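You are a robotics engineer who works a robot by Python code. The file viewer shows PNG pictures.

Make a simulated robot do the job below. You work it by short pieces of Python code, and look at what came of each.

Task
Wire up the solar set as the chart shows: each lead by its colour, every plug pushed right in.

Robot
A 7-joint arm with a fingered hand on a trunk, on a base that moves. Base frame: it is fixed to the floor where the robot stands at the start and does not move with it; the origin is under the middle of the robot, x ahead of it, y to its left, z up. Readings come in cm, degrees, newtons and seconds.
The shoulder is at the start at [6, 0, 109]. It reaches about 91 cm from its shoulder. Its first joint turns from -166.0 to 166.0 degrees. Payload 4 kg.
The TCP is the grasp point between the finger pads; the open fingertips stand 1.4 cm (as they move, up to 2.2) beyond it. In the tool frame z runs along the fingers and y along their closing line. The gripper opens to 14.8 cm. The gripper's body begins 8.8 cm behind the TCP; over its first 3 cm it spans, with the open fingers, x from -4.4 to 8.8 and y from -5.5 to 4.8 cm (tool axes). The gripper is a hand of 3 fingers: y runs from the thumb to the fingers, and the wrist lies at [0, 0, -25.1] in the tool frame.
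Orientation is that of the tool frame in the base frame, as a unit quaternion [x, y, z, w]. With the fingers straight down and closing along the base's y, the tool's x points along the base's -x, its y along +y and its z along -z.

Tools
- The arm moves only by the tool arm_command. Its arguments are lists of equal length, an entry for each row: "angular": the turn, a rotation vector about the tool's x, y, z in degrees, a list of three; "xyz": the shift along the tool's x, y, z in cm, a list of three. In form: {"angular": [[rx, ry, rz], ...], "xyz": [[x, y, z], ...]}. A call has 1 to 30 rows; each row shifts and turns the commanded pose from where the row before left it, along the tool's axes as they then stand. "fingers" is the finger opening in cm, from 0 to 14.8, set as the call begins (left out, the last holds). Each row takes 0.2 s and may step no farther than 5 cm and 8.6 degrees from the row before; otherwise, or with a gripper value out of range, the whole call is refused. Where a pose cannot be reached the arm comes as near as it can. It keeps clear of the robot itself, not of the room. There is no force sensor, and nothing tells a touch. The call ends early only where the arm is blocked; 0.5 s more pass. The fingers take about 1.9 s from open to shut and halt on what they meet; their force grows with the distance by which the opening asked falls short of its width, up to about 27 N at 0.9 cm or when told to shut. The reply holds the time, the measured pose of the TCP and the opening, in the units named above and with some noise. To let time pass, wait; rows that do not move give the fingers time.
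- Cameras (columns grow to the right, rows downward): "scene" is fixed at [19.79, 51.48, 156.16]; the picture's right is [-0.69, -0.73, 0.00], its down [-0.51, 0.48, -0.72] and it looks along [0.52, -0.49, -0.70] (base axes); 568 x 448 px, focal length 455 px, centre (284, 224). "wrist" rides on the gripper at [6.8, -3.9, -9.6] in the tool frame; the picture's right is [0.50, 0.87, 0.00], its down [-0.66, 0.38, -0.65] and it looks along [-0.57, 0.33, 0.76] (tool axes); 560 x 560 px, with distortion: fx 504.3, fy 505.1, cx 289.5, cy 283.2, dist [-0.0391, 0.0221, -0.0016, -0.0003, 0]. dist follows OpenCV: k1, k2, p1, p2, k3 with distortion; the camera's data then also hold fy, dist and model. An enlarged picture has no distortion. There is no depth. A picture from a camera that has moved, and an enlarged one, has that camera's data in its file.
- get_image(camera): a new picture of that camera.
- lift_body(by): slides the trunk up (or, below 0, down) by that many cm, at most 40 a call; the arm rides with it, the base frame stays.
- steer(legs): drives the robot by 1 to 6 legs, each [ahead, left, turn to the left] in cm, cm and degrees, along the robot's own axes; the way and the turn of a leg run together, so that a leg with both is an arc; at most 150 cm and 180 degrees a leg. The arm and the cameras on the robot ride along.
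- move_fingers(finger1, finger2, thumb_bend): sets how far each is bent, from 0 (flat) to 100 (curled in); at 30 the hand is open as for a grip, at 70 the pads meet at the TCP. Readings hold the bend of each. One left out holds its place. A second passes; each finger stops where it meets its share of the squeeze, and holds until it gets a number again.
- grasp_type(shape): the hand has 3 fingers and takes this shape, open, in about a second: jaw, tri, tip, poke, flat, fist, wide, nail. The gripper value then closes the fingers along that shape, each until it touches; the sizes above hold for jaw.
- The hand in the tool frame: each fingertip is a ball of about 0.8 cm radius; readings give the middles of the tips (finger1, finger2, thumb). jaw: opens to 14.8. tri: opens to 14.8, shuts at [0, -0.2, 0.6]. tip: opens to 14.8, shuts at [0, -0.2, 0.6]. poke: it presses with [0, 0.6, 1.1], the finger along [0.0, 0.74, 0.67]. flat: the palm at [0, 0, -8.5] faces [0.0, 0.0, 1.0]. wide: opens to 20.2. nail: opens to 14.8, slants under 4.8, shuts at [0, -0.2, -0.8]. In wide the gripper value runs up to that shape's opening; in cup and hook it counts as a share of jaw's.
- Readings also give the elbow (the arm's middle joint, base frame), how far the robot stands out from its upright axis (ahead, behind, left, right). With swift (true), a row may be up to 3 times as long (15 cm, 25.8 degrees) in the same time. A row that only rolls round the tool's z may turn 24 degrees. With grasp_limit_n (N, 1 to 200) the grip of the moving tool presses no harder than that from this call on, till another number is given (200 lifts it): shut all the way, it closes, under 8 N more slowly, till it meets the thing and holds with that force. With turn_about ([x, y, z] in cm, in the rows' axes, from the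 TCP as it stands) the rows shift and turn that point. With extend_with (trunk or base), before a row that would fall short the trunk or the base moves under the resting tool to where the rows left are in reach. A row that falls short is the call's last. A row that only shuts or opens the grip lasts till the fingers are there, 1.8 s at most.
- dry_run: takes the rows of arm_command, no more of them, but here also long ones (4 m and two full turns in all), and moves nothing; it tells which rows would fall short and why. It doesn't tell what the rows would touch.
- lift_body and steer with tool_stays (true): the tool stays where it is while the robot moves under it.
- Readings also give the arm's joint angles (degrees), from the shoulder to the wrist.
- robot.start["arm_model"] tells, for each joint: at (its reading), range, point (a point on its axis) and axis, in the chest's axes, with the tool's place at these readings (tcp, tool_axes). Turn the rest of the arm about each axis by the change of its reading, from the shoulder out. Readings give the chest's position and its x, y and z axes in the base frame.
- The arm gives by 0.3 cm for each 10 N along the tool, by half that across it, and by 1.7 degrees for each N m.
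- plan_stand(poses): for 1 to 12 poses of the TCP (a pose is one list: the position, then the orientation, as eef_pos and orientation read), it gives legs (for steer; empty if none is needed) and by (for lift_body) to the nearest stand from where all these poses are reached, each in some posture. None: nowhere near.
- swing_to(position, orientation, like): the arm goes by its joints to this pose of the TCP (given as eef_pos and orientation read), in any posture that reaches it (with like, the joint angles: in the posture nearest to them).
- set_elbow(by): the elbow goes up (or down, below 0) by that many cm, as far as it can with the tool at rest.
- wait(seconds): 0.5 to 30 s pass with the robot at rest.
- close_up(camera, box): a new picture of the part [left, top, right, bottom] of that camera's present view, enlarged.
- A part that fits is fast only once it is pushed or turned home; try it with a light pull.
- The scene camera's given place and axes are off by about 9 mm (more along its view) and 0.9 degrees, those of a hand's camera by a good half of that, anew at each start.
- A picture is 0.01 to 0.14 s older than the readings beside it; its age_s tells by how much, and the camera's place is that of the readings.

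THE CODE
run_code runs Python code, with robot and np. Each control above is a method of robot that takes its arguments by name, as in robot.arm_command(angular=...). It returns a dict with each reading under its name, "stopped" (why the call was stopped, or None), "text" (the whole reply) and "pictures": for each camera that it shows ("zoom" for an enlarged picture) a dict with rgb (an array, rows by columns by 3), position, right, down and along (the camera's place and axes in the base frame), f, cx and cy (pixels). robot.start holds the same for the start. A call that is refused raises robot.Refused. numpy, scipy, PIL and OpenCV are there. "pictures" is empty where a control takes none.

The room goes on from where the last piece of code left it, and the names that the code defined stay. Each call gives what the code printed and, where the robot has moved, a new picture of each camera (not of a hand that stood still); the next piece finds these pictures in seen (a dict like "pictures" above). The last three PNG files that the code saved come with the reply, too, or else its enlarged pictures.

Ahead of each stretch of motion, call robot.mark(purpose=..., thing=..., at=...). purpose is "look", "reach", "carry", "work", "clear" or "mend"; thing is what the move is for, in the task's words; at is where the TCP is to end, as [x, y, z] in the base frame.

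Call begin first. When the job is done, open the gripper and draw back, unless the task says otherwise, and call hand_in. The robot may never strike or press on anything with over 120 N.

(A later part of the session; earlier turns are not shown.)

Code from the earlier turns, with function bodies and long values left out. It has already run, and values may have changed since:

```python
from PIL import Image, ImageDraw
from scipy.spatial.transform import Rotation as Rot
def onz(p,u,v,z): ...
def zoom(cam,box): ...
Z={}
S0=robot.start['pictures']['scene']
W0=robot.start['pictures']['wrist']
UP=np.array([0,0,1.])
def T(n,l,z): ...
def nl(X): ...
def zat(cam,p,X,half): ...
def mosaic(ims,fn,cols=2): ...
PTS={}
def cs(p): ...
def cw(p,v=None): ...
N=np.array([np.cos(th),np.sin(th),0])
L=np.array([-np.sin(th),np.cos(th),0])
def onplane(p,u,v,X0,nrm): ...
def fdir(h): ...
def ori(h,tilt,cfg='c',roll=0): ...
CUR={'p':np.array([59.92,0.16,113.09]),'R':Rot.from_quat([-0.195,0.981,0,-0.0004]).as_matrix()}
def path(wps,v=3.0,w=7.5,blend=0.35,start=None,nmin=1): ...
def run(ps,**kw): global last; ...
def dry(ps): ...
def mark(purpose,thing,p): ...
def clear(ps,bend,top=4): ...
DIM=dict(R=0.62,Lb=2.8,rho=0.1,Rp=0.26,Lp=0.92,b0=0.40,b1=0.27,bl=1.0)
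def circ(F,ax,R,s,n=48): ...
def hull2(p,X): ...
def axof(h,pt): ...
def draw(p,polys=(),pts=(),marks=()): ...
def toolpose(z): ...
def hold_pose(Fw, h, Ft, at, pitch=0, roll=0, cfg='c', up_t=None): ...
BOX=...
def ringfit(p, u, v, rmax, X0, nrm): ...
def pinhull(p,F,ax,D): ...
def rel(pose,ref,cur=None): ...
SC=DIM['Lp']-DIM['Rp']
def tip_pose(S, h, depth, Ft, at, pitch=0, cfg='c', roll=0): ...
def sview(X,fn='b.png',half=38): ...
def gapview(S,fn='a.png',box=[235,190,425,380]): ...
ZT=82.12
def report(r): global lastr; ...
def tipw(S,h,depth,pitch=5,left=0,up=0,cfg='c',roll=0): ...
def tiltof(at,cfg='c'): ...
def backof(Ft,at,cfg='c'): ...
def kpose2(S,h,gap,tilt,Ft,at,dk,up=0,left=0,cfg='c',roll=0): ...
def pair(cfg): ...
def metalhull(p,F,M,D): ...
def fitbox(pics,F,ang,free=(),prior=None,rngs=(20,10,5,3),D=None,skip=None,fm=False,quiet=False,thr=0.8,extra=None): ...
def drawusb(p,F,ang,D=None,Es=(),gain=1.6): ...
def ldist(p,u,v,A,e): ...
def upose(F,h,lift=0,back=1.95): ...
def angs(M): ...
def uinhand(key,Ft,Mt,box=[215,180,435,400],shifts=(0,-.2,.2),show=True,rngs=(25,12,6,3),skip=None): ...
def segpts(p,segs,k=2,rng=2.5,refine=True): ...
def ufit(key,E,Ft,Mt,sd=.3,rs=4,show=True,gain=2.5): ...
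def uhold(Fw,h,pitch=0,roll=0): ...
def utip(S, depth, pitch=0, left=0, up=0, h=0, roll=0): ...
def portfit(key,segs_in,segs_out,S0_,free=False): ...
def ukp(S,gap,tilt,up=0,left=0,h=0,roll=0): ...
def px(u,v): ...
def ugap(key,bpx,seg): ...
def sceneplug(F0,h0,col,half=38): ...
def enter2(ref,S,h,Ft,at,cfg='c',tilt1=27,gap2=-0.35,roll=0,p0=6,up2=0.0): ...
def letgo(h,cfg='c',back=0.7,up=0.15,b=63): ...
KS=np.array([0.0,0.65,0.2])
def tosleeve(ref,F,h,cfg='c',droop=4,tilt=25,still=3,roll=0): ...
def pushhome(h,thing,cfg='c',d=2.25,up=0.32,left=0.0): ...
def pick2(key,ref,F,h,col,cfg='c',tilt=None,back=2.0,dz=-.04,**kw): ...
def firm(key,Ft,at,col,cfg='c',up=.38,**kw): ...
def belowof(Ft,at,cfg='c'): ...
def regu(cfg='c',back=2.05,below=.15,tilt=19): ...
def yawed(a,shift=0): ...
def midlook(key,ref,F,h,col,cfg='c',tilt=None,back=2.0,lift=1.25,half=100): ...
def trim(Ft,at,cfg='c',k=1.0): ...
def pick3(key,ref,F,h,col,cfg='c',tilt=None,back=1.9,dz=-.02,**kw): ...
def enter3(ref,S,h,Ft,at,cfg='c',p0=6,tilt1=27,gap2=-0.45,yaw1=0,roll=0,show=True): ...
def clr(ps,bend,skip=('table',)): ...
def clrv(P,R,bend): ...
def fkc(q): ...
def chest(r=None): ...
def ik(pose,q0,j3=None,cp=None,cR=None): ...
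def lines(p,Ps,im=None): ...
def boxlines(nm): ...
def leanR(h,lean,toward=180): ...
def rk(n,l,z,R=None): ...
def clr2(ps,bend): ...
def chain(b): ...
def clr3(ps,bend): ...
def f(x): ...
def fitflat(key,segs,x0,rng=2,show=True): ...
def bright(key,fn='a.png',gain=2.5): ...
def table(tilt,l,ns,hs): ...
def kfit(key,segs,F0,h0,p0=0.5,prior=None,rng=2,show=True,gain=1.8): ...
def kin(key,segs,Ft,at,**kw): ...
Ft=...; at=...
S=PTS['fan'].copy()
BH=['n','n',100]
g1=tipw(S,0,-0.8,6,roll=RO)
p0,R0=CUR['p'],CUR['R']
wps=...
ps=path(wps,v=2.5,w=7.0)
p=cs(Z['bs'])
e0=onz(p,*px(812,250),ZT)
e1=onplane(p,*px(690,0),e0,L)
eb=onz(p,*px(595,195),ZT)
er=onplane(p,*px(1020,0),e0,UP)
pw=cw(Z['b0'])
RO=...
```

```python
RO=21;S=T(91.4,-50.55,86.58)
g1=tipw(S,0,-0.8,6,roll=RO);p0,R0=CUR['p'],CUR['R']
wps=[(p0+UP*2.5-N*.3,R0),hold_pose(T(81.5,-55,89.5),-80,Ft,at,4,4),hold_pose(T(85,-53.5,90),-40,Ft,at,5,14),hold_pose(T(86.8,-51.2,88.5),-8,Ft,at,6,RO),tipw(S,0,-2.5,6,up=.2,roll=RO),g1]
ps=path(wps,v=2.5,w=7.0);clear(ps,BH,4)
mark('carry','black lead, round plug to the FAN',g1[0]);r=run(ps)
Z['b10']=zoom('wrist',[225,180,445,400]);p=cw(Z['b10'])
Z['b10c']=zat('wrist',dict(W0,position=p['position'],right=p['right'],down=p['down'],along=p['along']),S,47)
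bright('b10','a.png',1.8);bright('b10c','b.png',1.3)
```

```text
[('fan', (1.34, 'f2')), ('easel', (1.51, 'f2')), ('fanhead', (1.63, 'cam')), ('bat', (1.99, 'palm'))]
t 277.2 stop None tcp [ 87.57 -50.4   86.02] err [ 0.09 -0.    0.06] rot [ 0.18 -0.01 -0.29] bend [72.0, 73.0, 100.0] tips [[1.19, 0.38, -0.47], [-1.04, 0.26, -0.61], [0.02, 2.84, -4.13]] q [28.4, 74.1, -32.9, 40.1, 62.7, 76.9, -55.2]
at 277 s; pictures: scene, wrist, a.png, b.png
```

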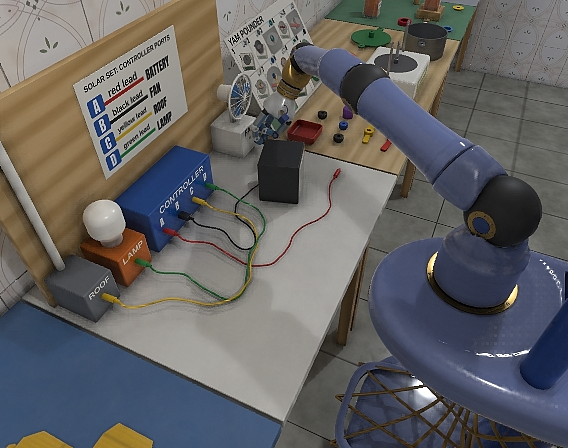

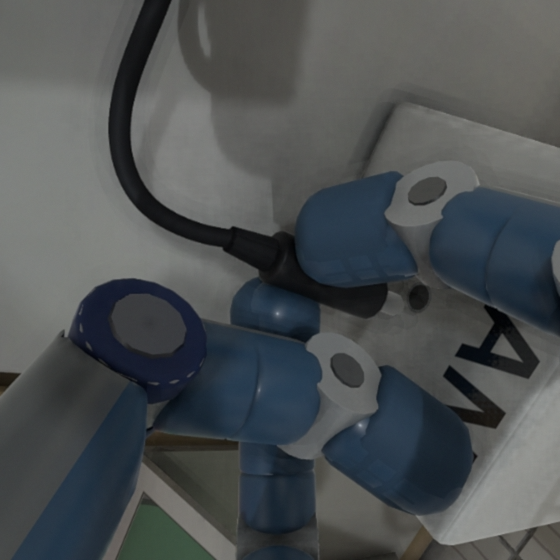

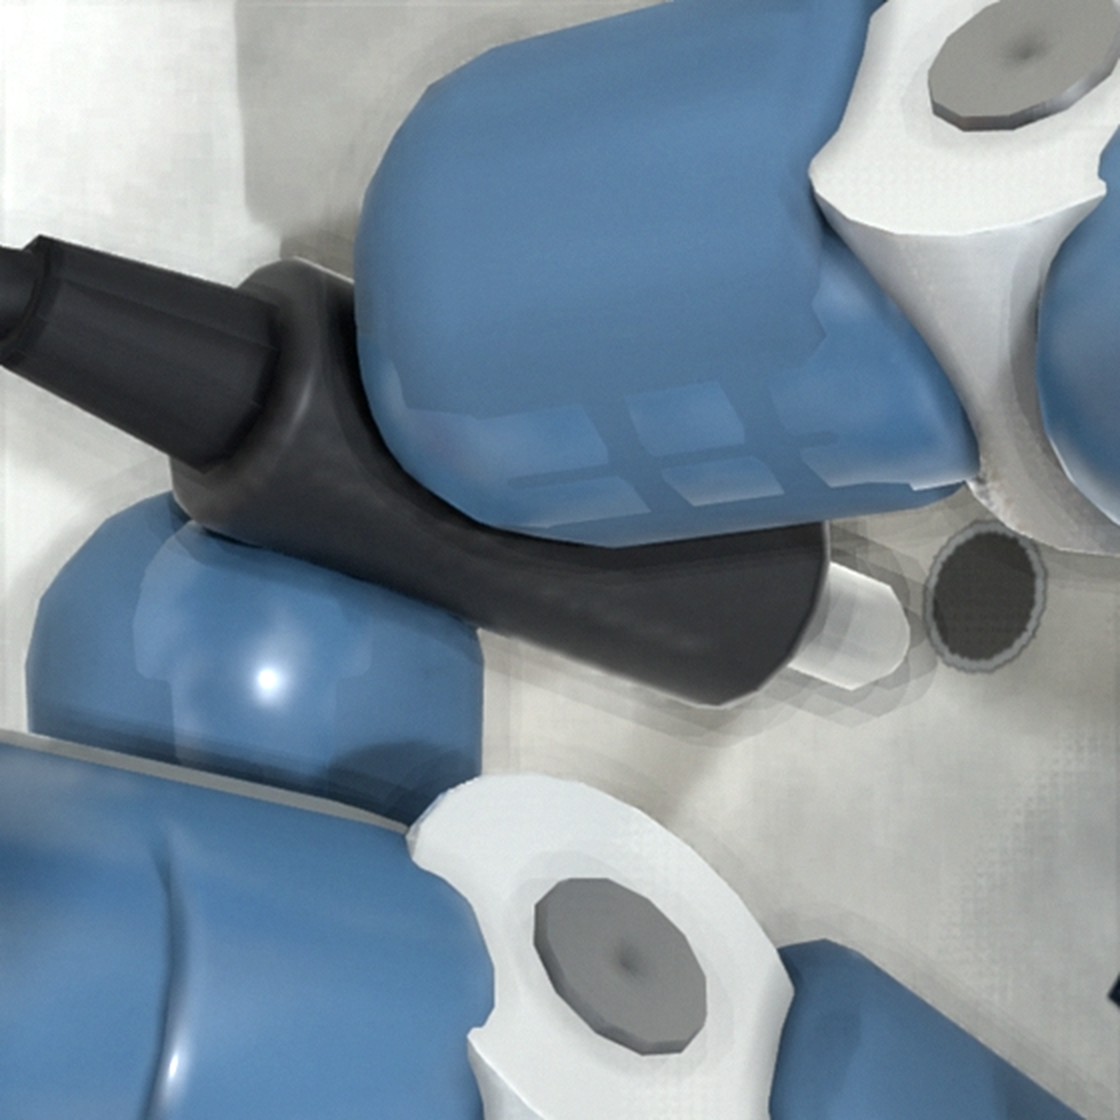

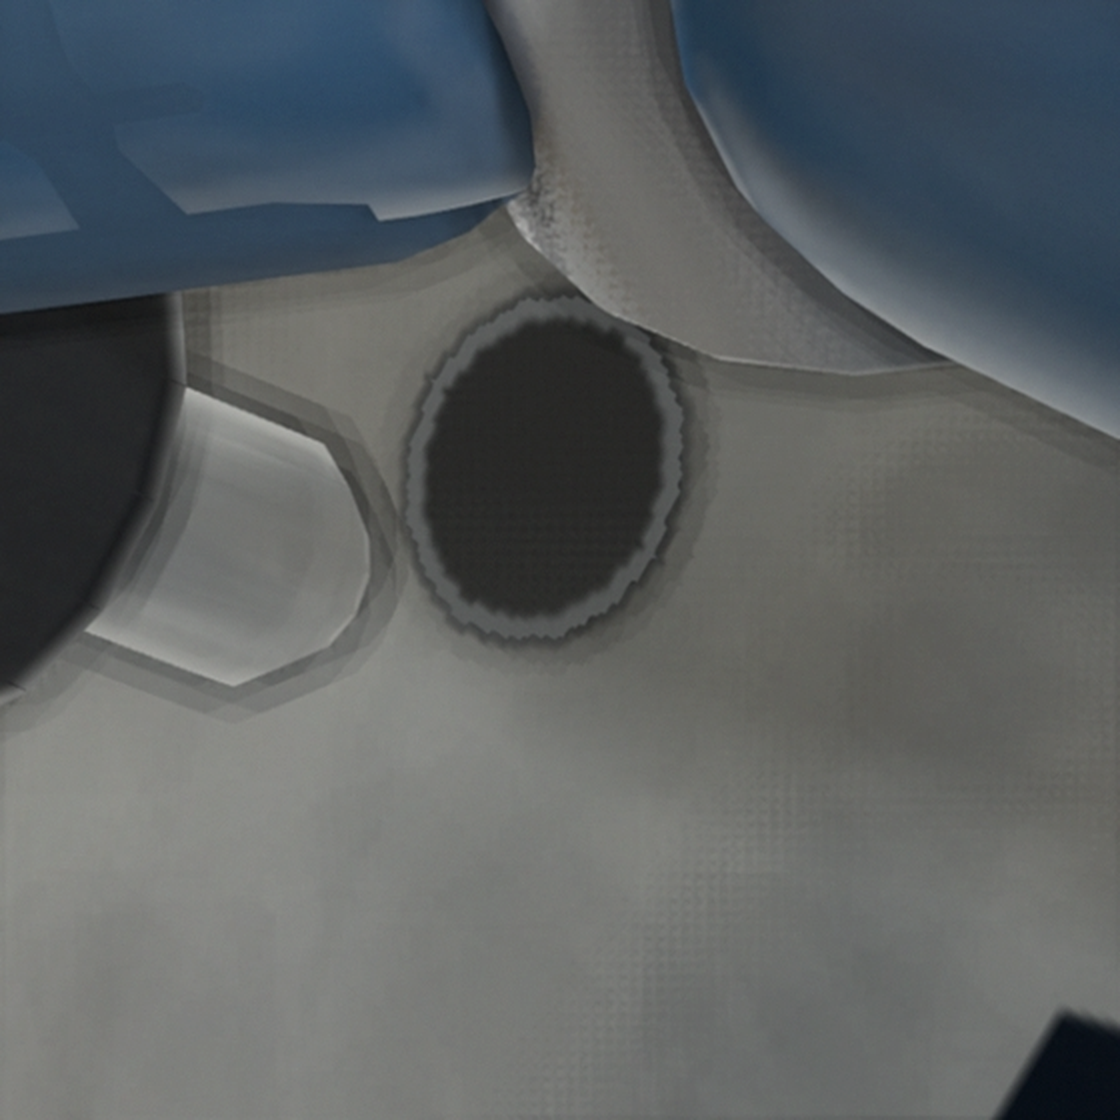

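```python
ref,Ft,at=kin('b10',[(239,286,262,267),(268,264,290,258),(302,260,352,284),(171,460,174,494),(180,506,200,524),(485,629,695,704),(730,703,757,687),(764,681,792,655),(800,642,821,590),(826,575,829,528)],Ft,at,show=False)
q=cw(Z['b10c']);Cn,rad,e=ringfit(q,272,233,90,S,N);Sm=q['position']+(Cn-q['position'])*0.325/rad;print('ring',rad,e,nl(Cn),nl(Sm))
F=ref[0]+ref[1]@Ft;ax=ref[1]@at
for S_ in(Cn,Sm): d=F+ax*SC-S_;print('tip depth %.2f left %.2f up %.2f'%(d@N+DIM['Rp'],d@L,d[2]))
mosaic([Z['b10_im'],draw({'rgb':np.clip(q['rgb']*1.6,0,255).astype(np.uint8)},[pinhull(q,F,ax,DIM),hull2(q,circ(Sm,N,0.325,0))])],'a.png')
```

```text
F [ 89.7  -50.6   86.56] h -3.2 pitch 11.6 med 0.39
in hand [-0.06  2.36  0.13] [-0.01  0.99  0.12] tilt 7.1 below 0.41 back 2.11
ring 0.3328251531714069 0.004359029969382783 [ 91.4  -50.41  86.41] [ 91.16 -50.35  86.61]
tip depth -0.82 left -0.22 up 0.27
tip depth -0.58 left -0.28 up 0.08
at 277 s; pictures: a.png
```

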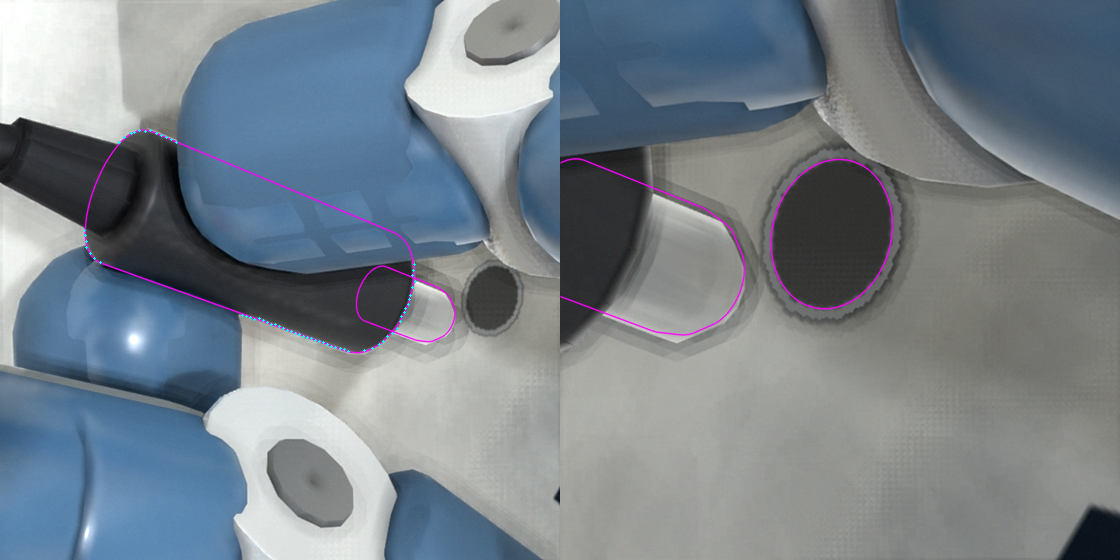

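```python
Sm=(Cn+Sm)/2
def rolled(ps,S,h,ro):
    Q=Rot.from_rotvec(fdir(h)*np.radians(ro)).as_matrix();return [(S+Q@(p_-S),Q@R_) for p_,R_ in ps]
def enter4(S,h,Ft,at,p0=6,tilt1=27,gap2=-0.45,yaw1=0,dlast=0.5):
    dk=backof(Ft,at);t0=tiltof(at)+p0;u0=-(dk+SC)*np.sin(np.radians(p0))
    ps=[tip_pose(S,h,d,Ft,at,p0) for d in(-0.55,-0.3,-0.05,0.2,dlast)]
    n=max(3,int(abs(tilt1-t0)/2.5));g0=0.9-dlast;seq=[(g0-0.1*i/n,t0+(tilt1-t0)*i/n,u0*max(0,1-1.5*i/n),yaw1*i/n) for i in range(1,n+1)]
    seq+=[(g_,tilt1,0,yaw1) for g_ in(0.1,(0.1+gap2)/2,gap2)]
    for g_,t_,u_,y_ in seq:
        P,R=kpose2(S,h,g_,t_,Ft,at,dk,up=u_);K=P+R@(Ft-at*dk);Q=Rot.from_rotvec(UP*np.radians(y_)).as_matrix();ps.append((K+Q@(P-K),Q@R))
    return ps
PS=rolled(enter4(Sm,0,Ft,at,p0=8,dlast=0.45),Sm,0,RO)
print(['%.2f %s'%clr([p_],BH) for p_ in PS])
ps=[rel(p_,ref) for p_ in PS];dry(ps)
mark('work','black lead, round plug into the FAN',ps[-1][0]);r=run(ps)
Z['b11']=zoom('wrist',[205,175,415,385]);bright('b11','a.png',1.8)
z=sview(Sm-N*2,half=25)
```

```text
['1.24 fan/f2', '0.99 fan/f2', '0.74 fan/f2', '0.49 fan/f2', '0.24 fan/f2', '0.35 fan/f2', '0.43 fan/f2', '0.52 fan/f2', '0.60 fan/f2', '0.35 fan/f2', '0.08 fan/f2', '-0.20 fan/f2']
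12 rows every row is in reach
fingertips at the last pose, as now bent (base frame): [[101.5, -13.6, 87.4], [102.2, -15.6, 86.6], [103.0, -15.9, 91.0]]
t 280.0 stop None tcp [ 89.4  -50.41  86.39] err [-0.09 -0.14  0.08] rot [ 0.08 -0.21  0.  ] bend [72.0, 74.0, 100.0] tips [[1.24, 0.12, -0.55], [-1.06, -0.08, -0.73], [0.02, 2.84, -4.13]] q [27.4, 69.9, -29.1, 49.9, 66.8, 67.6, -61.3]
at 280 s; pictures: scene, wrist, a.png, b.png
```

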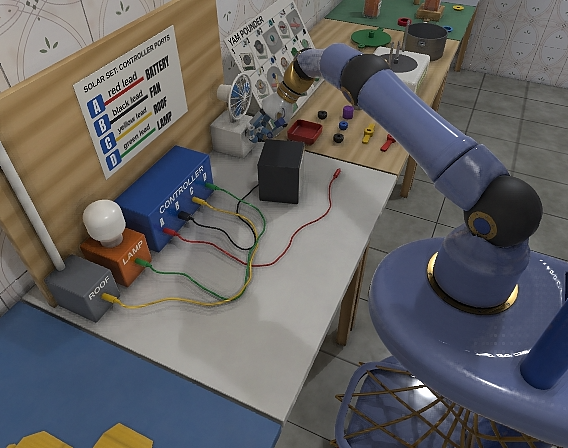

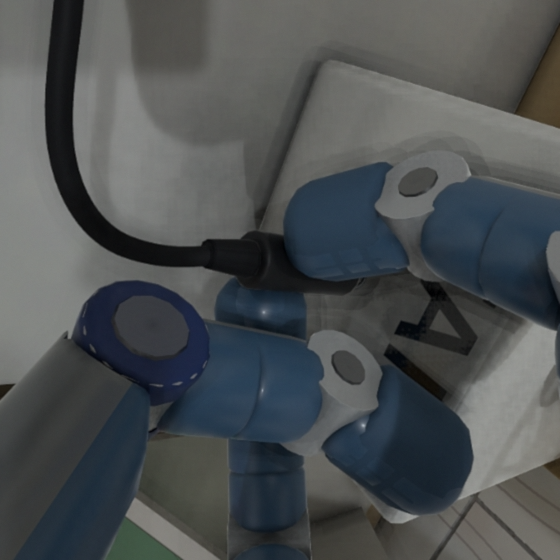

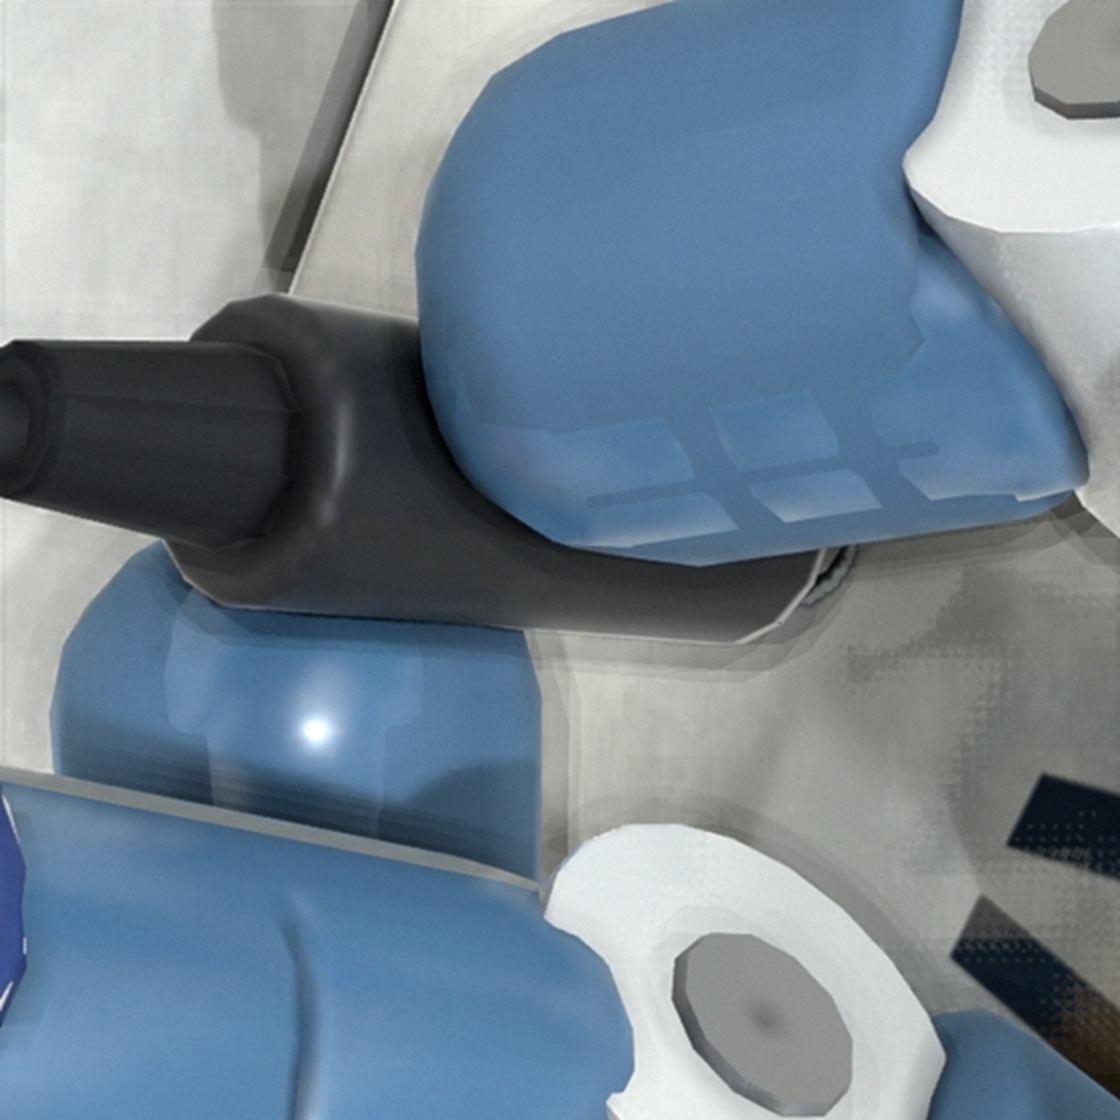

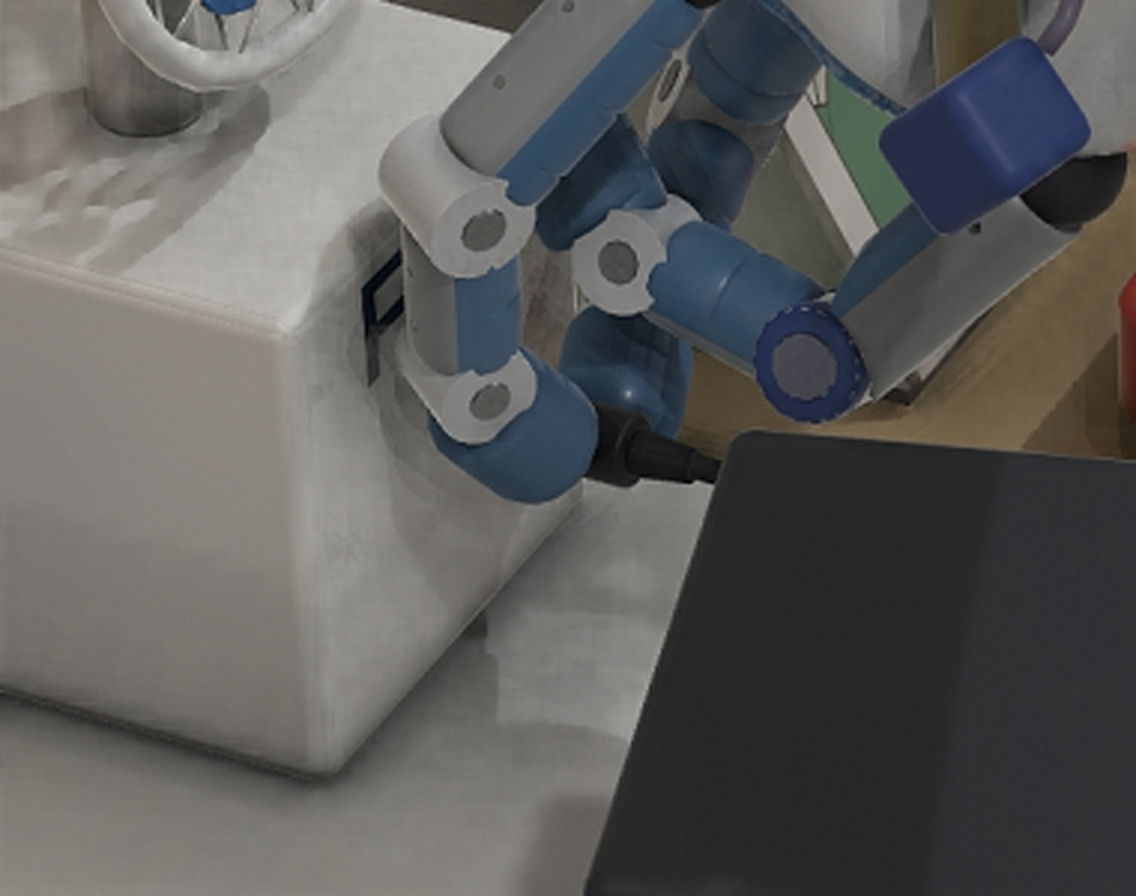

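```python
Pw,Rw=toolpose(Z['b11'])
ref,Ft,at=kin('b11',[(191,338,224,307),(232,302,268,294),(292,294,416,320),(163,542,184,578),(191,586,216,604),(535,631,730,642),(748,638,775,624),(784,618,806,595),(812,582,824,553)],Rw.T@(Sm-N*.45-Pw),Rw.T@N)
F=ref[0]+ref[1]@Ft;print('front',nl(F-Sm))
def ringgap(key,pts,F,ax,rr=0.37):
    # gap for which the rim (radius rr) on the face fits the picked rim points, with the pin's axis through the socket's middle
    q=cw(Z[key]);E=np.array([px(*a) for a in pts]);best=[]
    for g_ in np.arange(0,1,.02):
        C=F+ax*g_;Q=np.array([onplane(q,*e,C,N) for e in E]);best.append((np.abs(np.linalg.norm(Q-C,axis=1)-rr).mean(),g_))
    print('ring gap',min(best))
ringgap('b11',[(852,552),(840,578),(815,601)],F,ref[1]@at)
```

```text
F [ 90.89 -50.36  86.69] h -0.4 pitch -0.3 med 0.37
in hand [-0.05  1.55  0.56] [-0.03  0.89  0.46] tilt 27.3 below 0.36 back 1.91
front [-0.39  0.02  0.18]
ring gap (np.float64(0.018340822372137928), np.float64(0.44))
at 280 s; pictures: a.png
```

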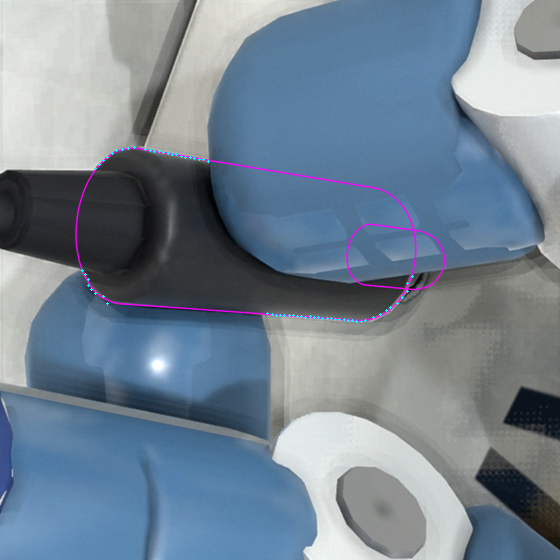

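```python
r=letgo(0,back=0.45,up=0.08)
Z['b12']=zoom('wrist',[205,170,415,380]);bright('b12','a.png',1.8)
```

```text
t 280.8 stop None tcp [ 89.12 -50.41  86.44] err [ 0.08 -0.14  0.05] rot [-0.06 -0.29  0.12] bend [72.0, 73.0, 100.0] tips [[1.39, 0.19, -0.56], [-0.95, -0.03, -0.55], [-0.04, 2.73, -4.14]] q [27.3, 69.3, -29.0, 51.2, 66.8, 67.4, -62.0]
t 282.0 stop None tcp [ 89.1  -50.42  86.45] err [ 0.05 -0.16  0.06] rot [ 0.03 -0.23  0.16] bend [69.0, 68.0, 100.0] tips [[1.48, 0.61, -0.05], [-1.43, 0.76, 0.09], [0.06, 2.7, -4.3]] q [27.3, 69.3, -29.0, 51.0, 66.8, 67.4, -61.9]
at 282 s; pictures: scene, wrist, a.png
```

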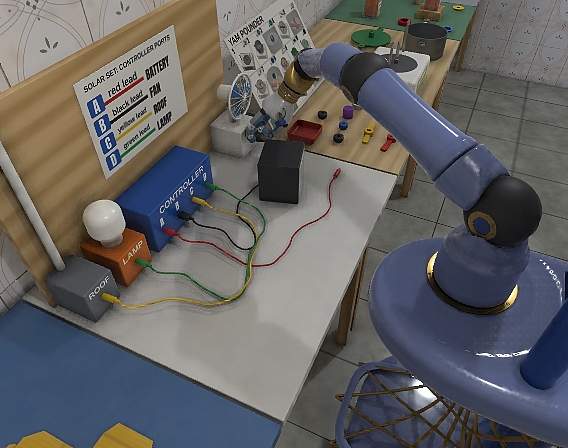

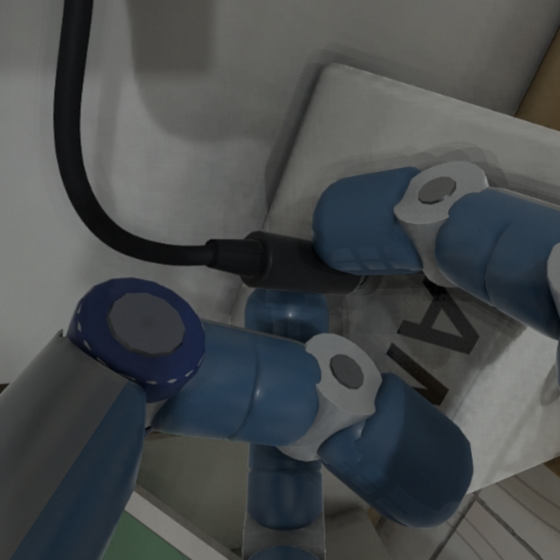

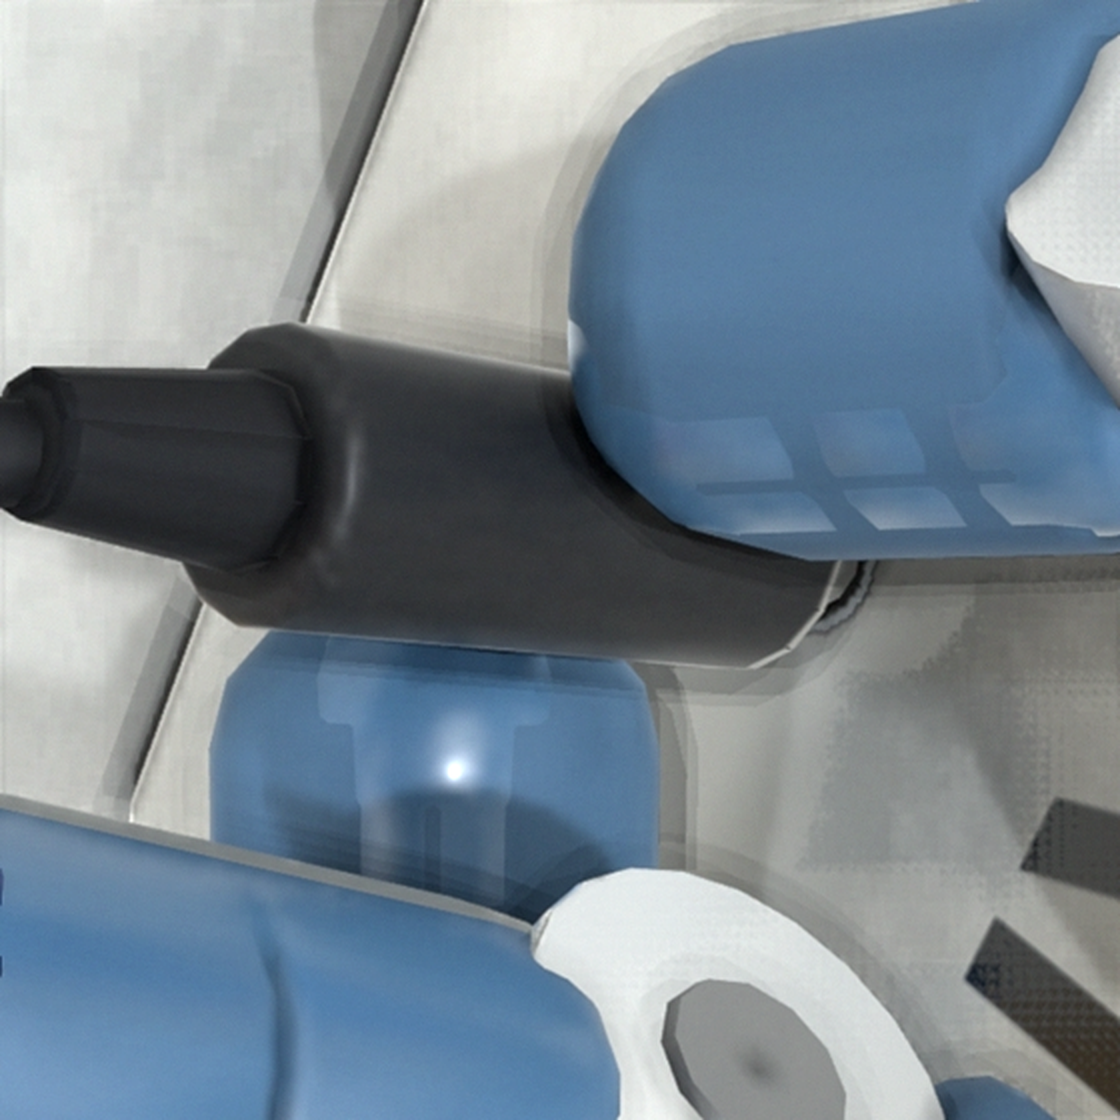

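```python
ref,Ft,at=kin('b12',[(210,364,244,333),(252,329,290,322),(312,325,565,371),(184,566,202,600),(208,606,236,624),(650,661,745,667),(760,663,788,649),(796,641,818,616),(824,604,835,565)],Ft,at,show=False)
F=ref[0]+ref[1]@Ft;ringgap('b12',[(872,566),(860,602),(828,629)],F,ref[1]@at)
ps=tosleeve(ref,F,0,droop=2,roll=RO,still=2);print(['%.2f %s'%clr([p_],[63,63,100]) for p_ in ps])
mark('reach','black lead, sleeve of the round plug',ps[-1][0]);r=run(ps)
Z['b13']=zoom('wrist',[250,185,450,385]);bright('b13','a.png',1.8)
```

```text
F [ 90.97 -50.46  86.45] h -0.4 pitch 1.6 med 0.45
in hand [-0.18  1.72  0.77] [-0.02  0.9   0.43] tilt 25.5 below 0.23 back 1.26
ring gap (np.float64(0.0158905121989464), np.float64(0.46))
sleeve pose [ 86.9  -50.43  86.22] from [ 89.09 -50.3   86.4 ]
['0.09 fan/f2', '0.09 fan/f2', '0.64 fan/f2', '1.45 fan/f2', '1.64 bat/cam', '1.59 bat/cam']
t 283.6 stop None tcp [ 86.95 -50.45  86.36] err [ 0.1  -0.05  0.14] rot [ 0.22 -0.19 -0.08] bend [63.0, 63.0, 100.0] tips [[1.79, 1.13, 0.65], [-1.79, 1.09, 0.61], [-0.01, 2.77, -3.98]] q [27.1, 67.2, -29.5, 55.4, 65.4, 68.2, -62.4]
at 284 s; pictures: scene, wrist, a.png
```

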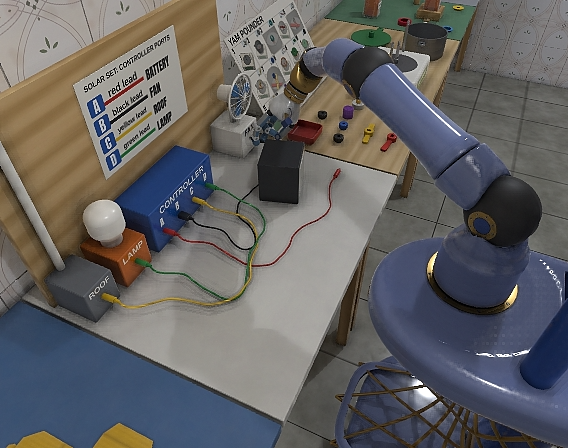

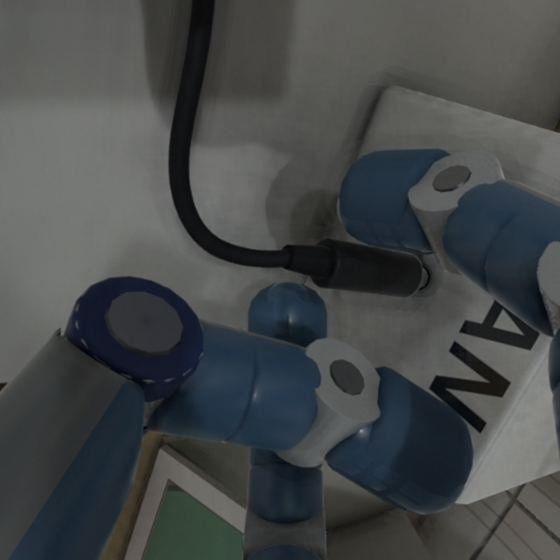

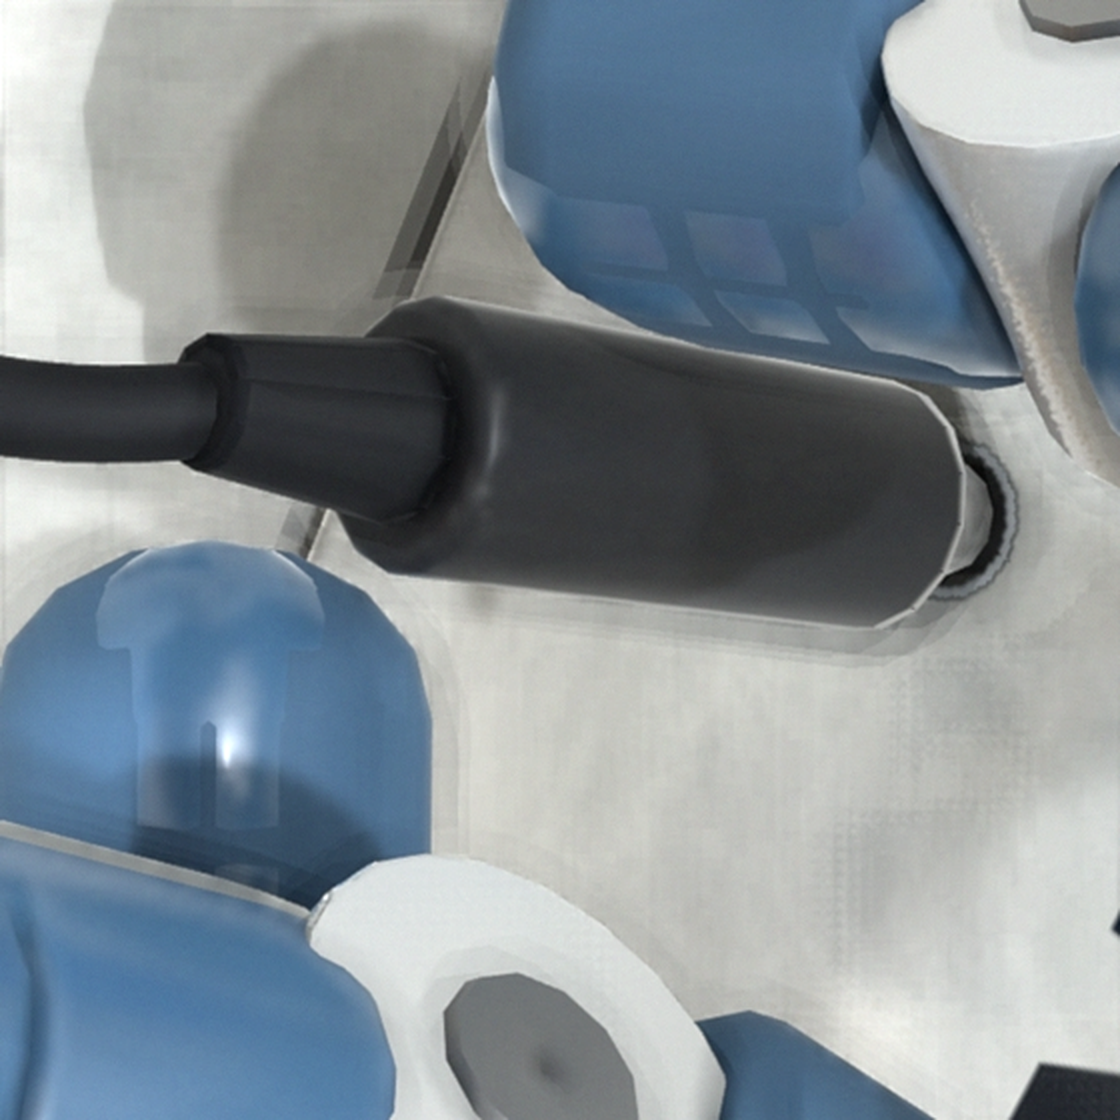

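```python
Pw,Rw=toolpose(Z['b13'])
ref,Ft,at=kin('b13',[(366,335,394,306),(402,302,436,296),(450,297,620,331),(800,365,890,381),(900,385,922,395),(932,404,953,433),(959,450,965,478),(962,520,948,574),(938,585,918,607),(908,614,885,626),(870,628,400,574),(386,571,358,549),(352,543,339,516)],Rw.T@(F-Pw),Rw.T@N)
print('sleeve in tool',Ft-at*3.4,'trim',nl(CUR['R']@(Ft-at*3.4-KS)))
```

```text
F [ 90.96 -50.36  86.37] h 2.1 pitch 7.2 med 0.25
in hand [0.   3.7  1.64] [0.08 0.94 0.32] tilt 19.0 below 0.11 back 2.77
sleeve in tool [-0.27  0.5   0.54] trim [ 0.   -0.12 -0.45]
at 284 s; pictures: a.png
```

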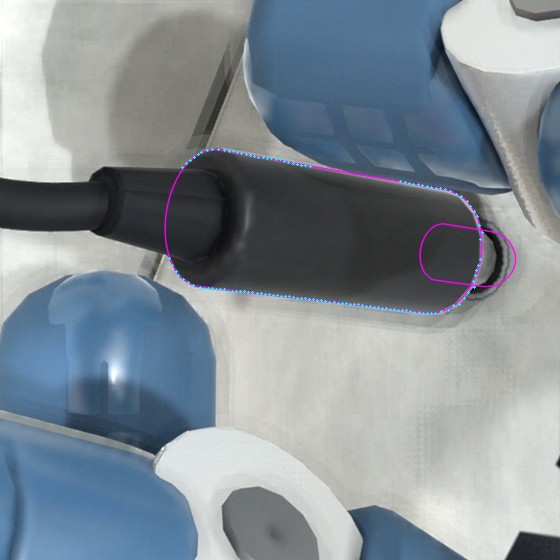

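```python
r=run([(CUR['p']+T(0,-.08,-.38),CUR['R'])])
r=pushhome(0,'black lead, round plug home in the FAN',up=0.42,d=2.3,left=0.12)
z=gapview(Sm);Pw,Rw=toolpose(z)
for t in lastr['fingertips'][:2]: print('ball rel port',nl(Pw+Rw@np.array(t)-Sm))
z=sview(Sm-N*2,half=25)
```

```text
t 284.3 stop None tcp [ 86.87 -50.57  85.95] err [ 0.02 -0.09  0.11] rot [ 0.22 -0.19 -0.08] bend [63.0, 63.0, 100.0] tips [[1.79, 1.13, 0.65], [-1.79, 1.09, 0.61], [-0.03, 2.84, -3.84]] q [27.3, 67.7, -29.3, 55.3, 65.5, 68.0, -62.6]
t 285.5 stop None tcp [ 86.99 -50.51  85.99] err [ 0.14 -0.03  0.15] rot [ 0.22 -0.19 -0.08] bend [71.0, 71.0, 100.0] tips [[0.91, 0.37, 0.07], [-0.82, 0.38, 0.02], [-0.03, 2.67, -3.85]] q [27.2, 67.7, -29.3, 55.1, 65.5, 68.0, -62.5]
t 287.0 stop None tcp [ 88.48 -50.52  86.31] err [-0.68 -0.17  0.05] rot [0.26 0.12 0.06] bend [74.0, 74.0, 100.0] tips [[0.89, -0.68, -0.26], [-0.84, -0.55, -0.38], [0.01, 2.82, -4.12]] q [28.0, 70.8, -29.5, 47.3, 64.3, 69.9, -57.5]
ball rel port [-3.69  0.64  0.13]
ball rel port [-3.62 -1.03 -0.34]
at 287 s; pictures: scene, wrist, a.png, b.png
```

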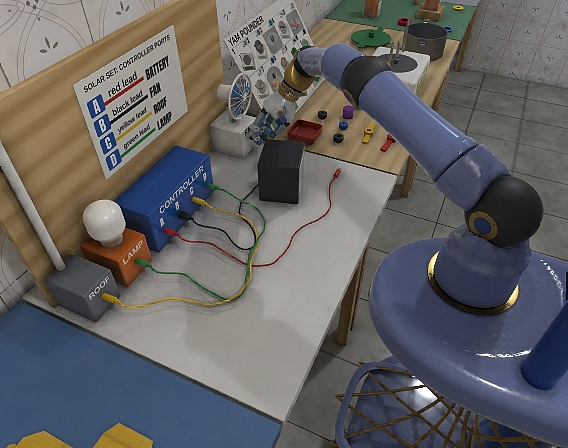

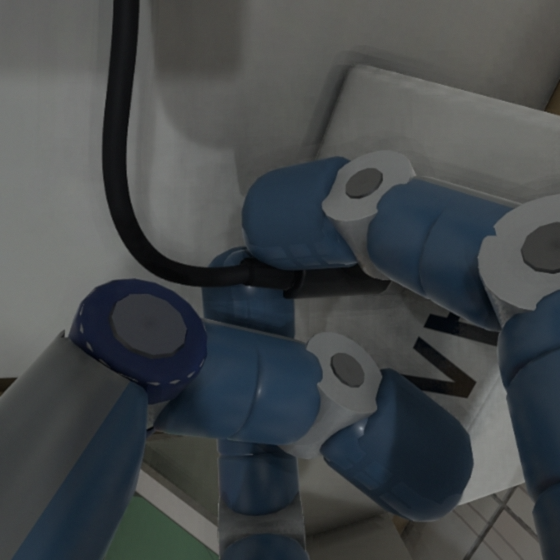

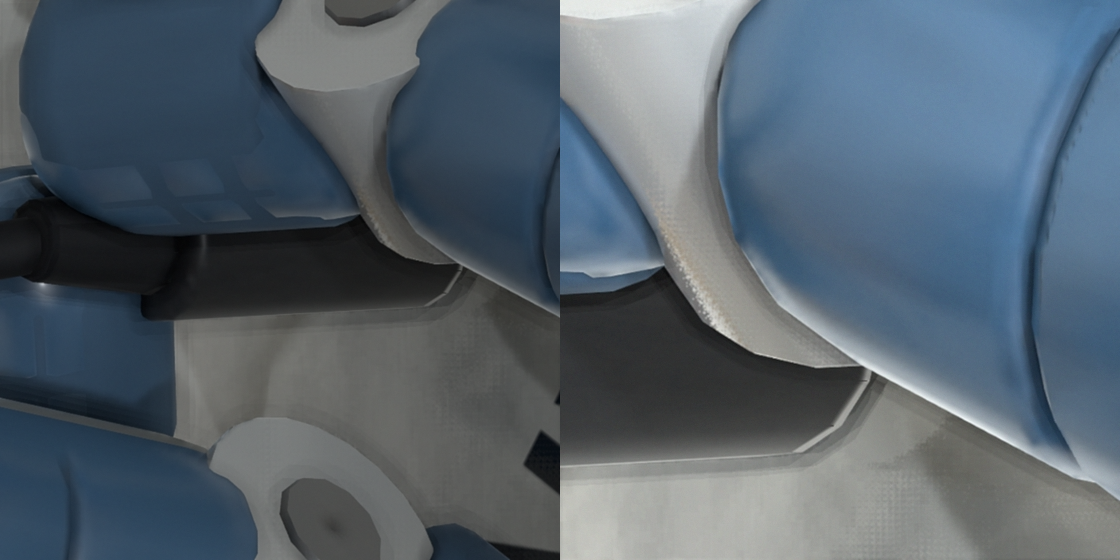

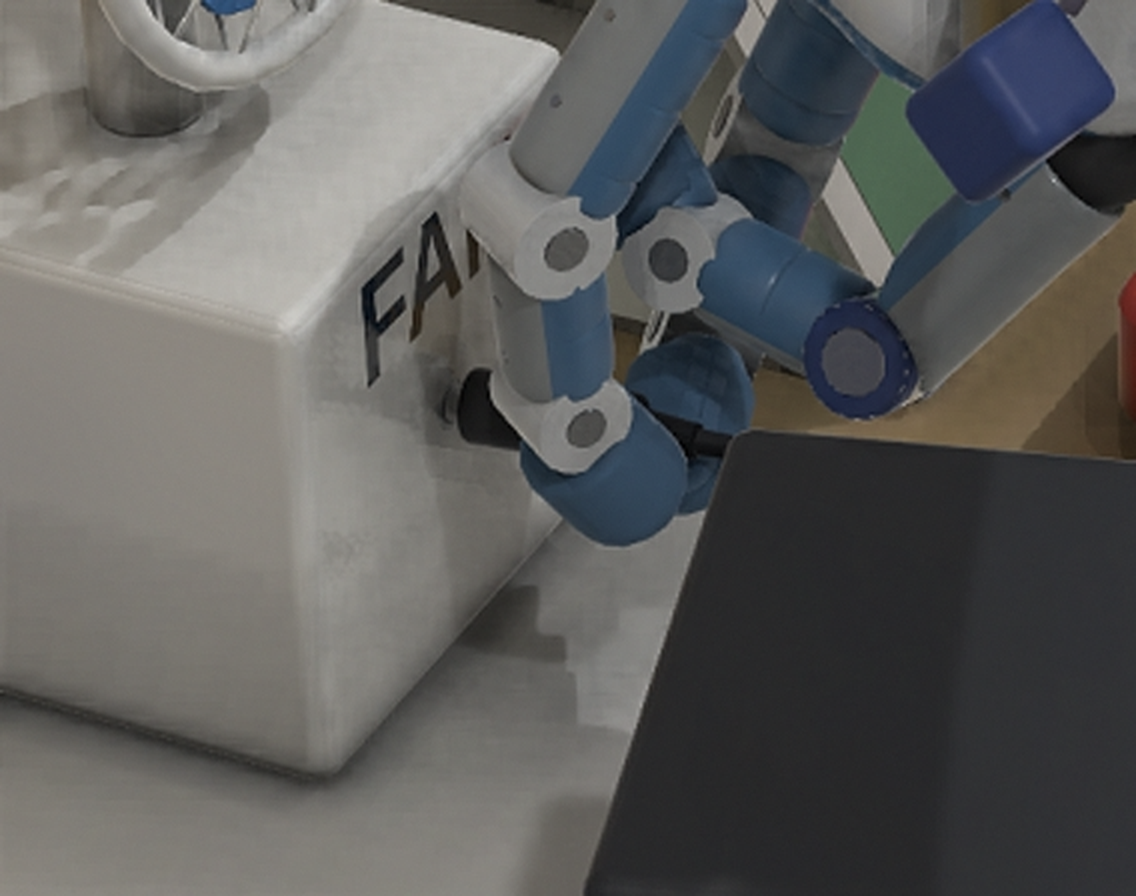

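```python
Z['b14']=zoom('wrist',[235,200,415,380]);bright('b14','a.png',2.2)
Z['b14s']=zat('scene',cs(S0),Sm-N*1.8,19);Image.fromarray(np.clip(Z['b14s']['rgb']*1.5,0,255).astype(np.uint8)).resize((1136,896),Image.LANCZOS).save('b.png')
```

```text
at 287 s; pictures: a.png, b.png
```

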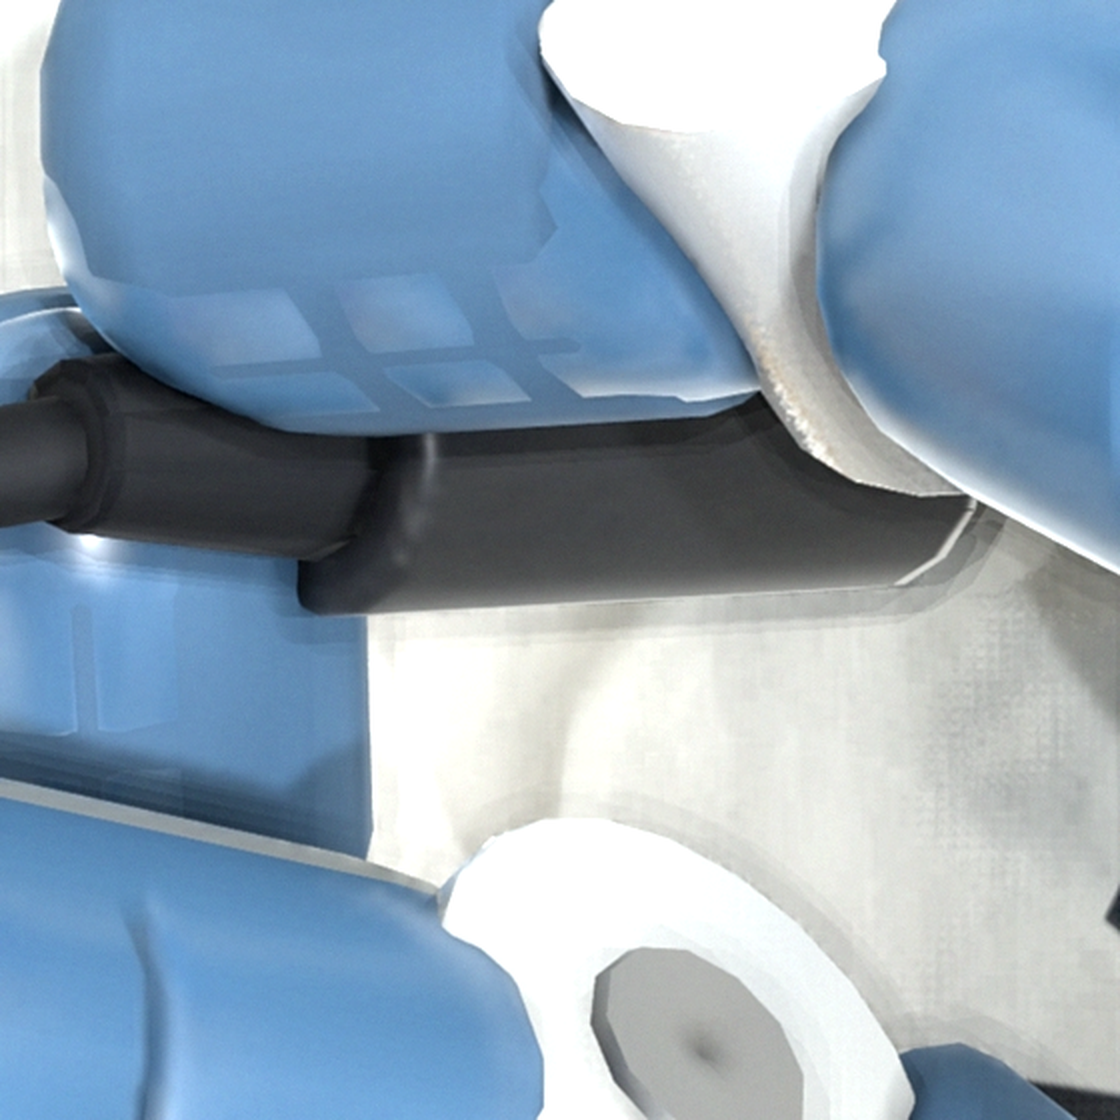

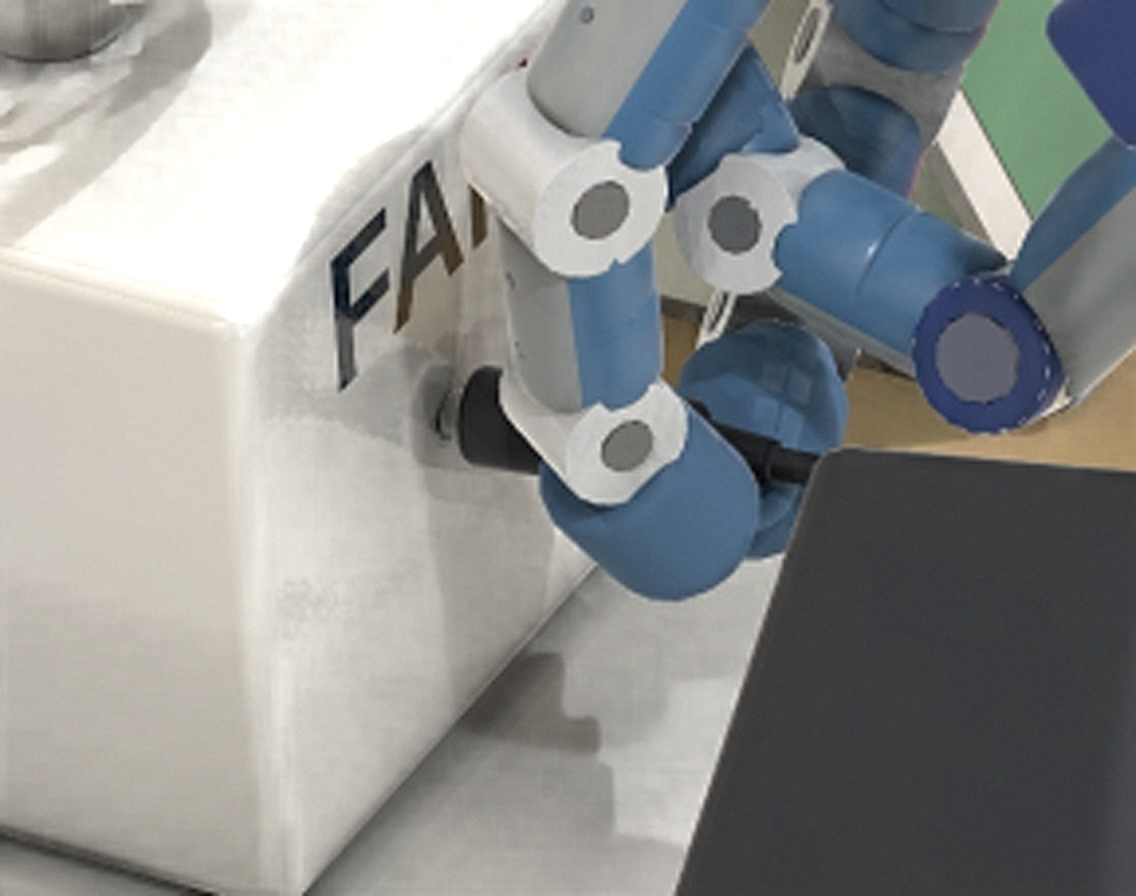

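```python
import inspect
from PIL import Image
w=robot.get_image(camera='wrist')['pictures']['wrist']
Image.fromarray(w['rgb']).resize((1120,1120),Image.LANCZOS).save('w.png')
s=robot.get_image(camera='scene')['pictures']['scene']
Image.fromarray(s['rgb']).resize((1136,896),Image.LANCZOS).save('s.png')
bright('b14','a.png',2.5)
```

```text
at 287 s; pictures: w.png, s.png, a.png
```

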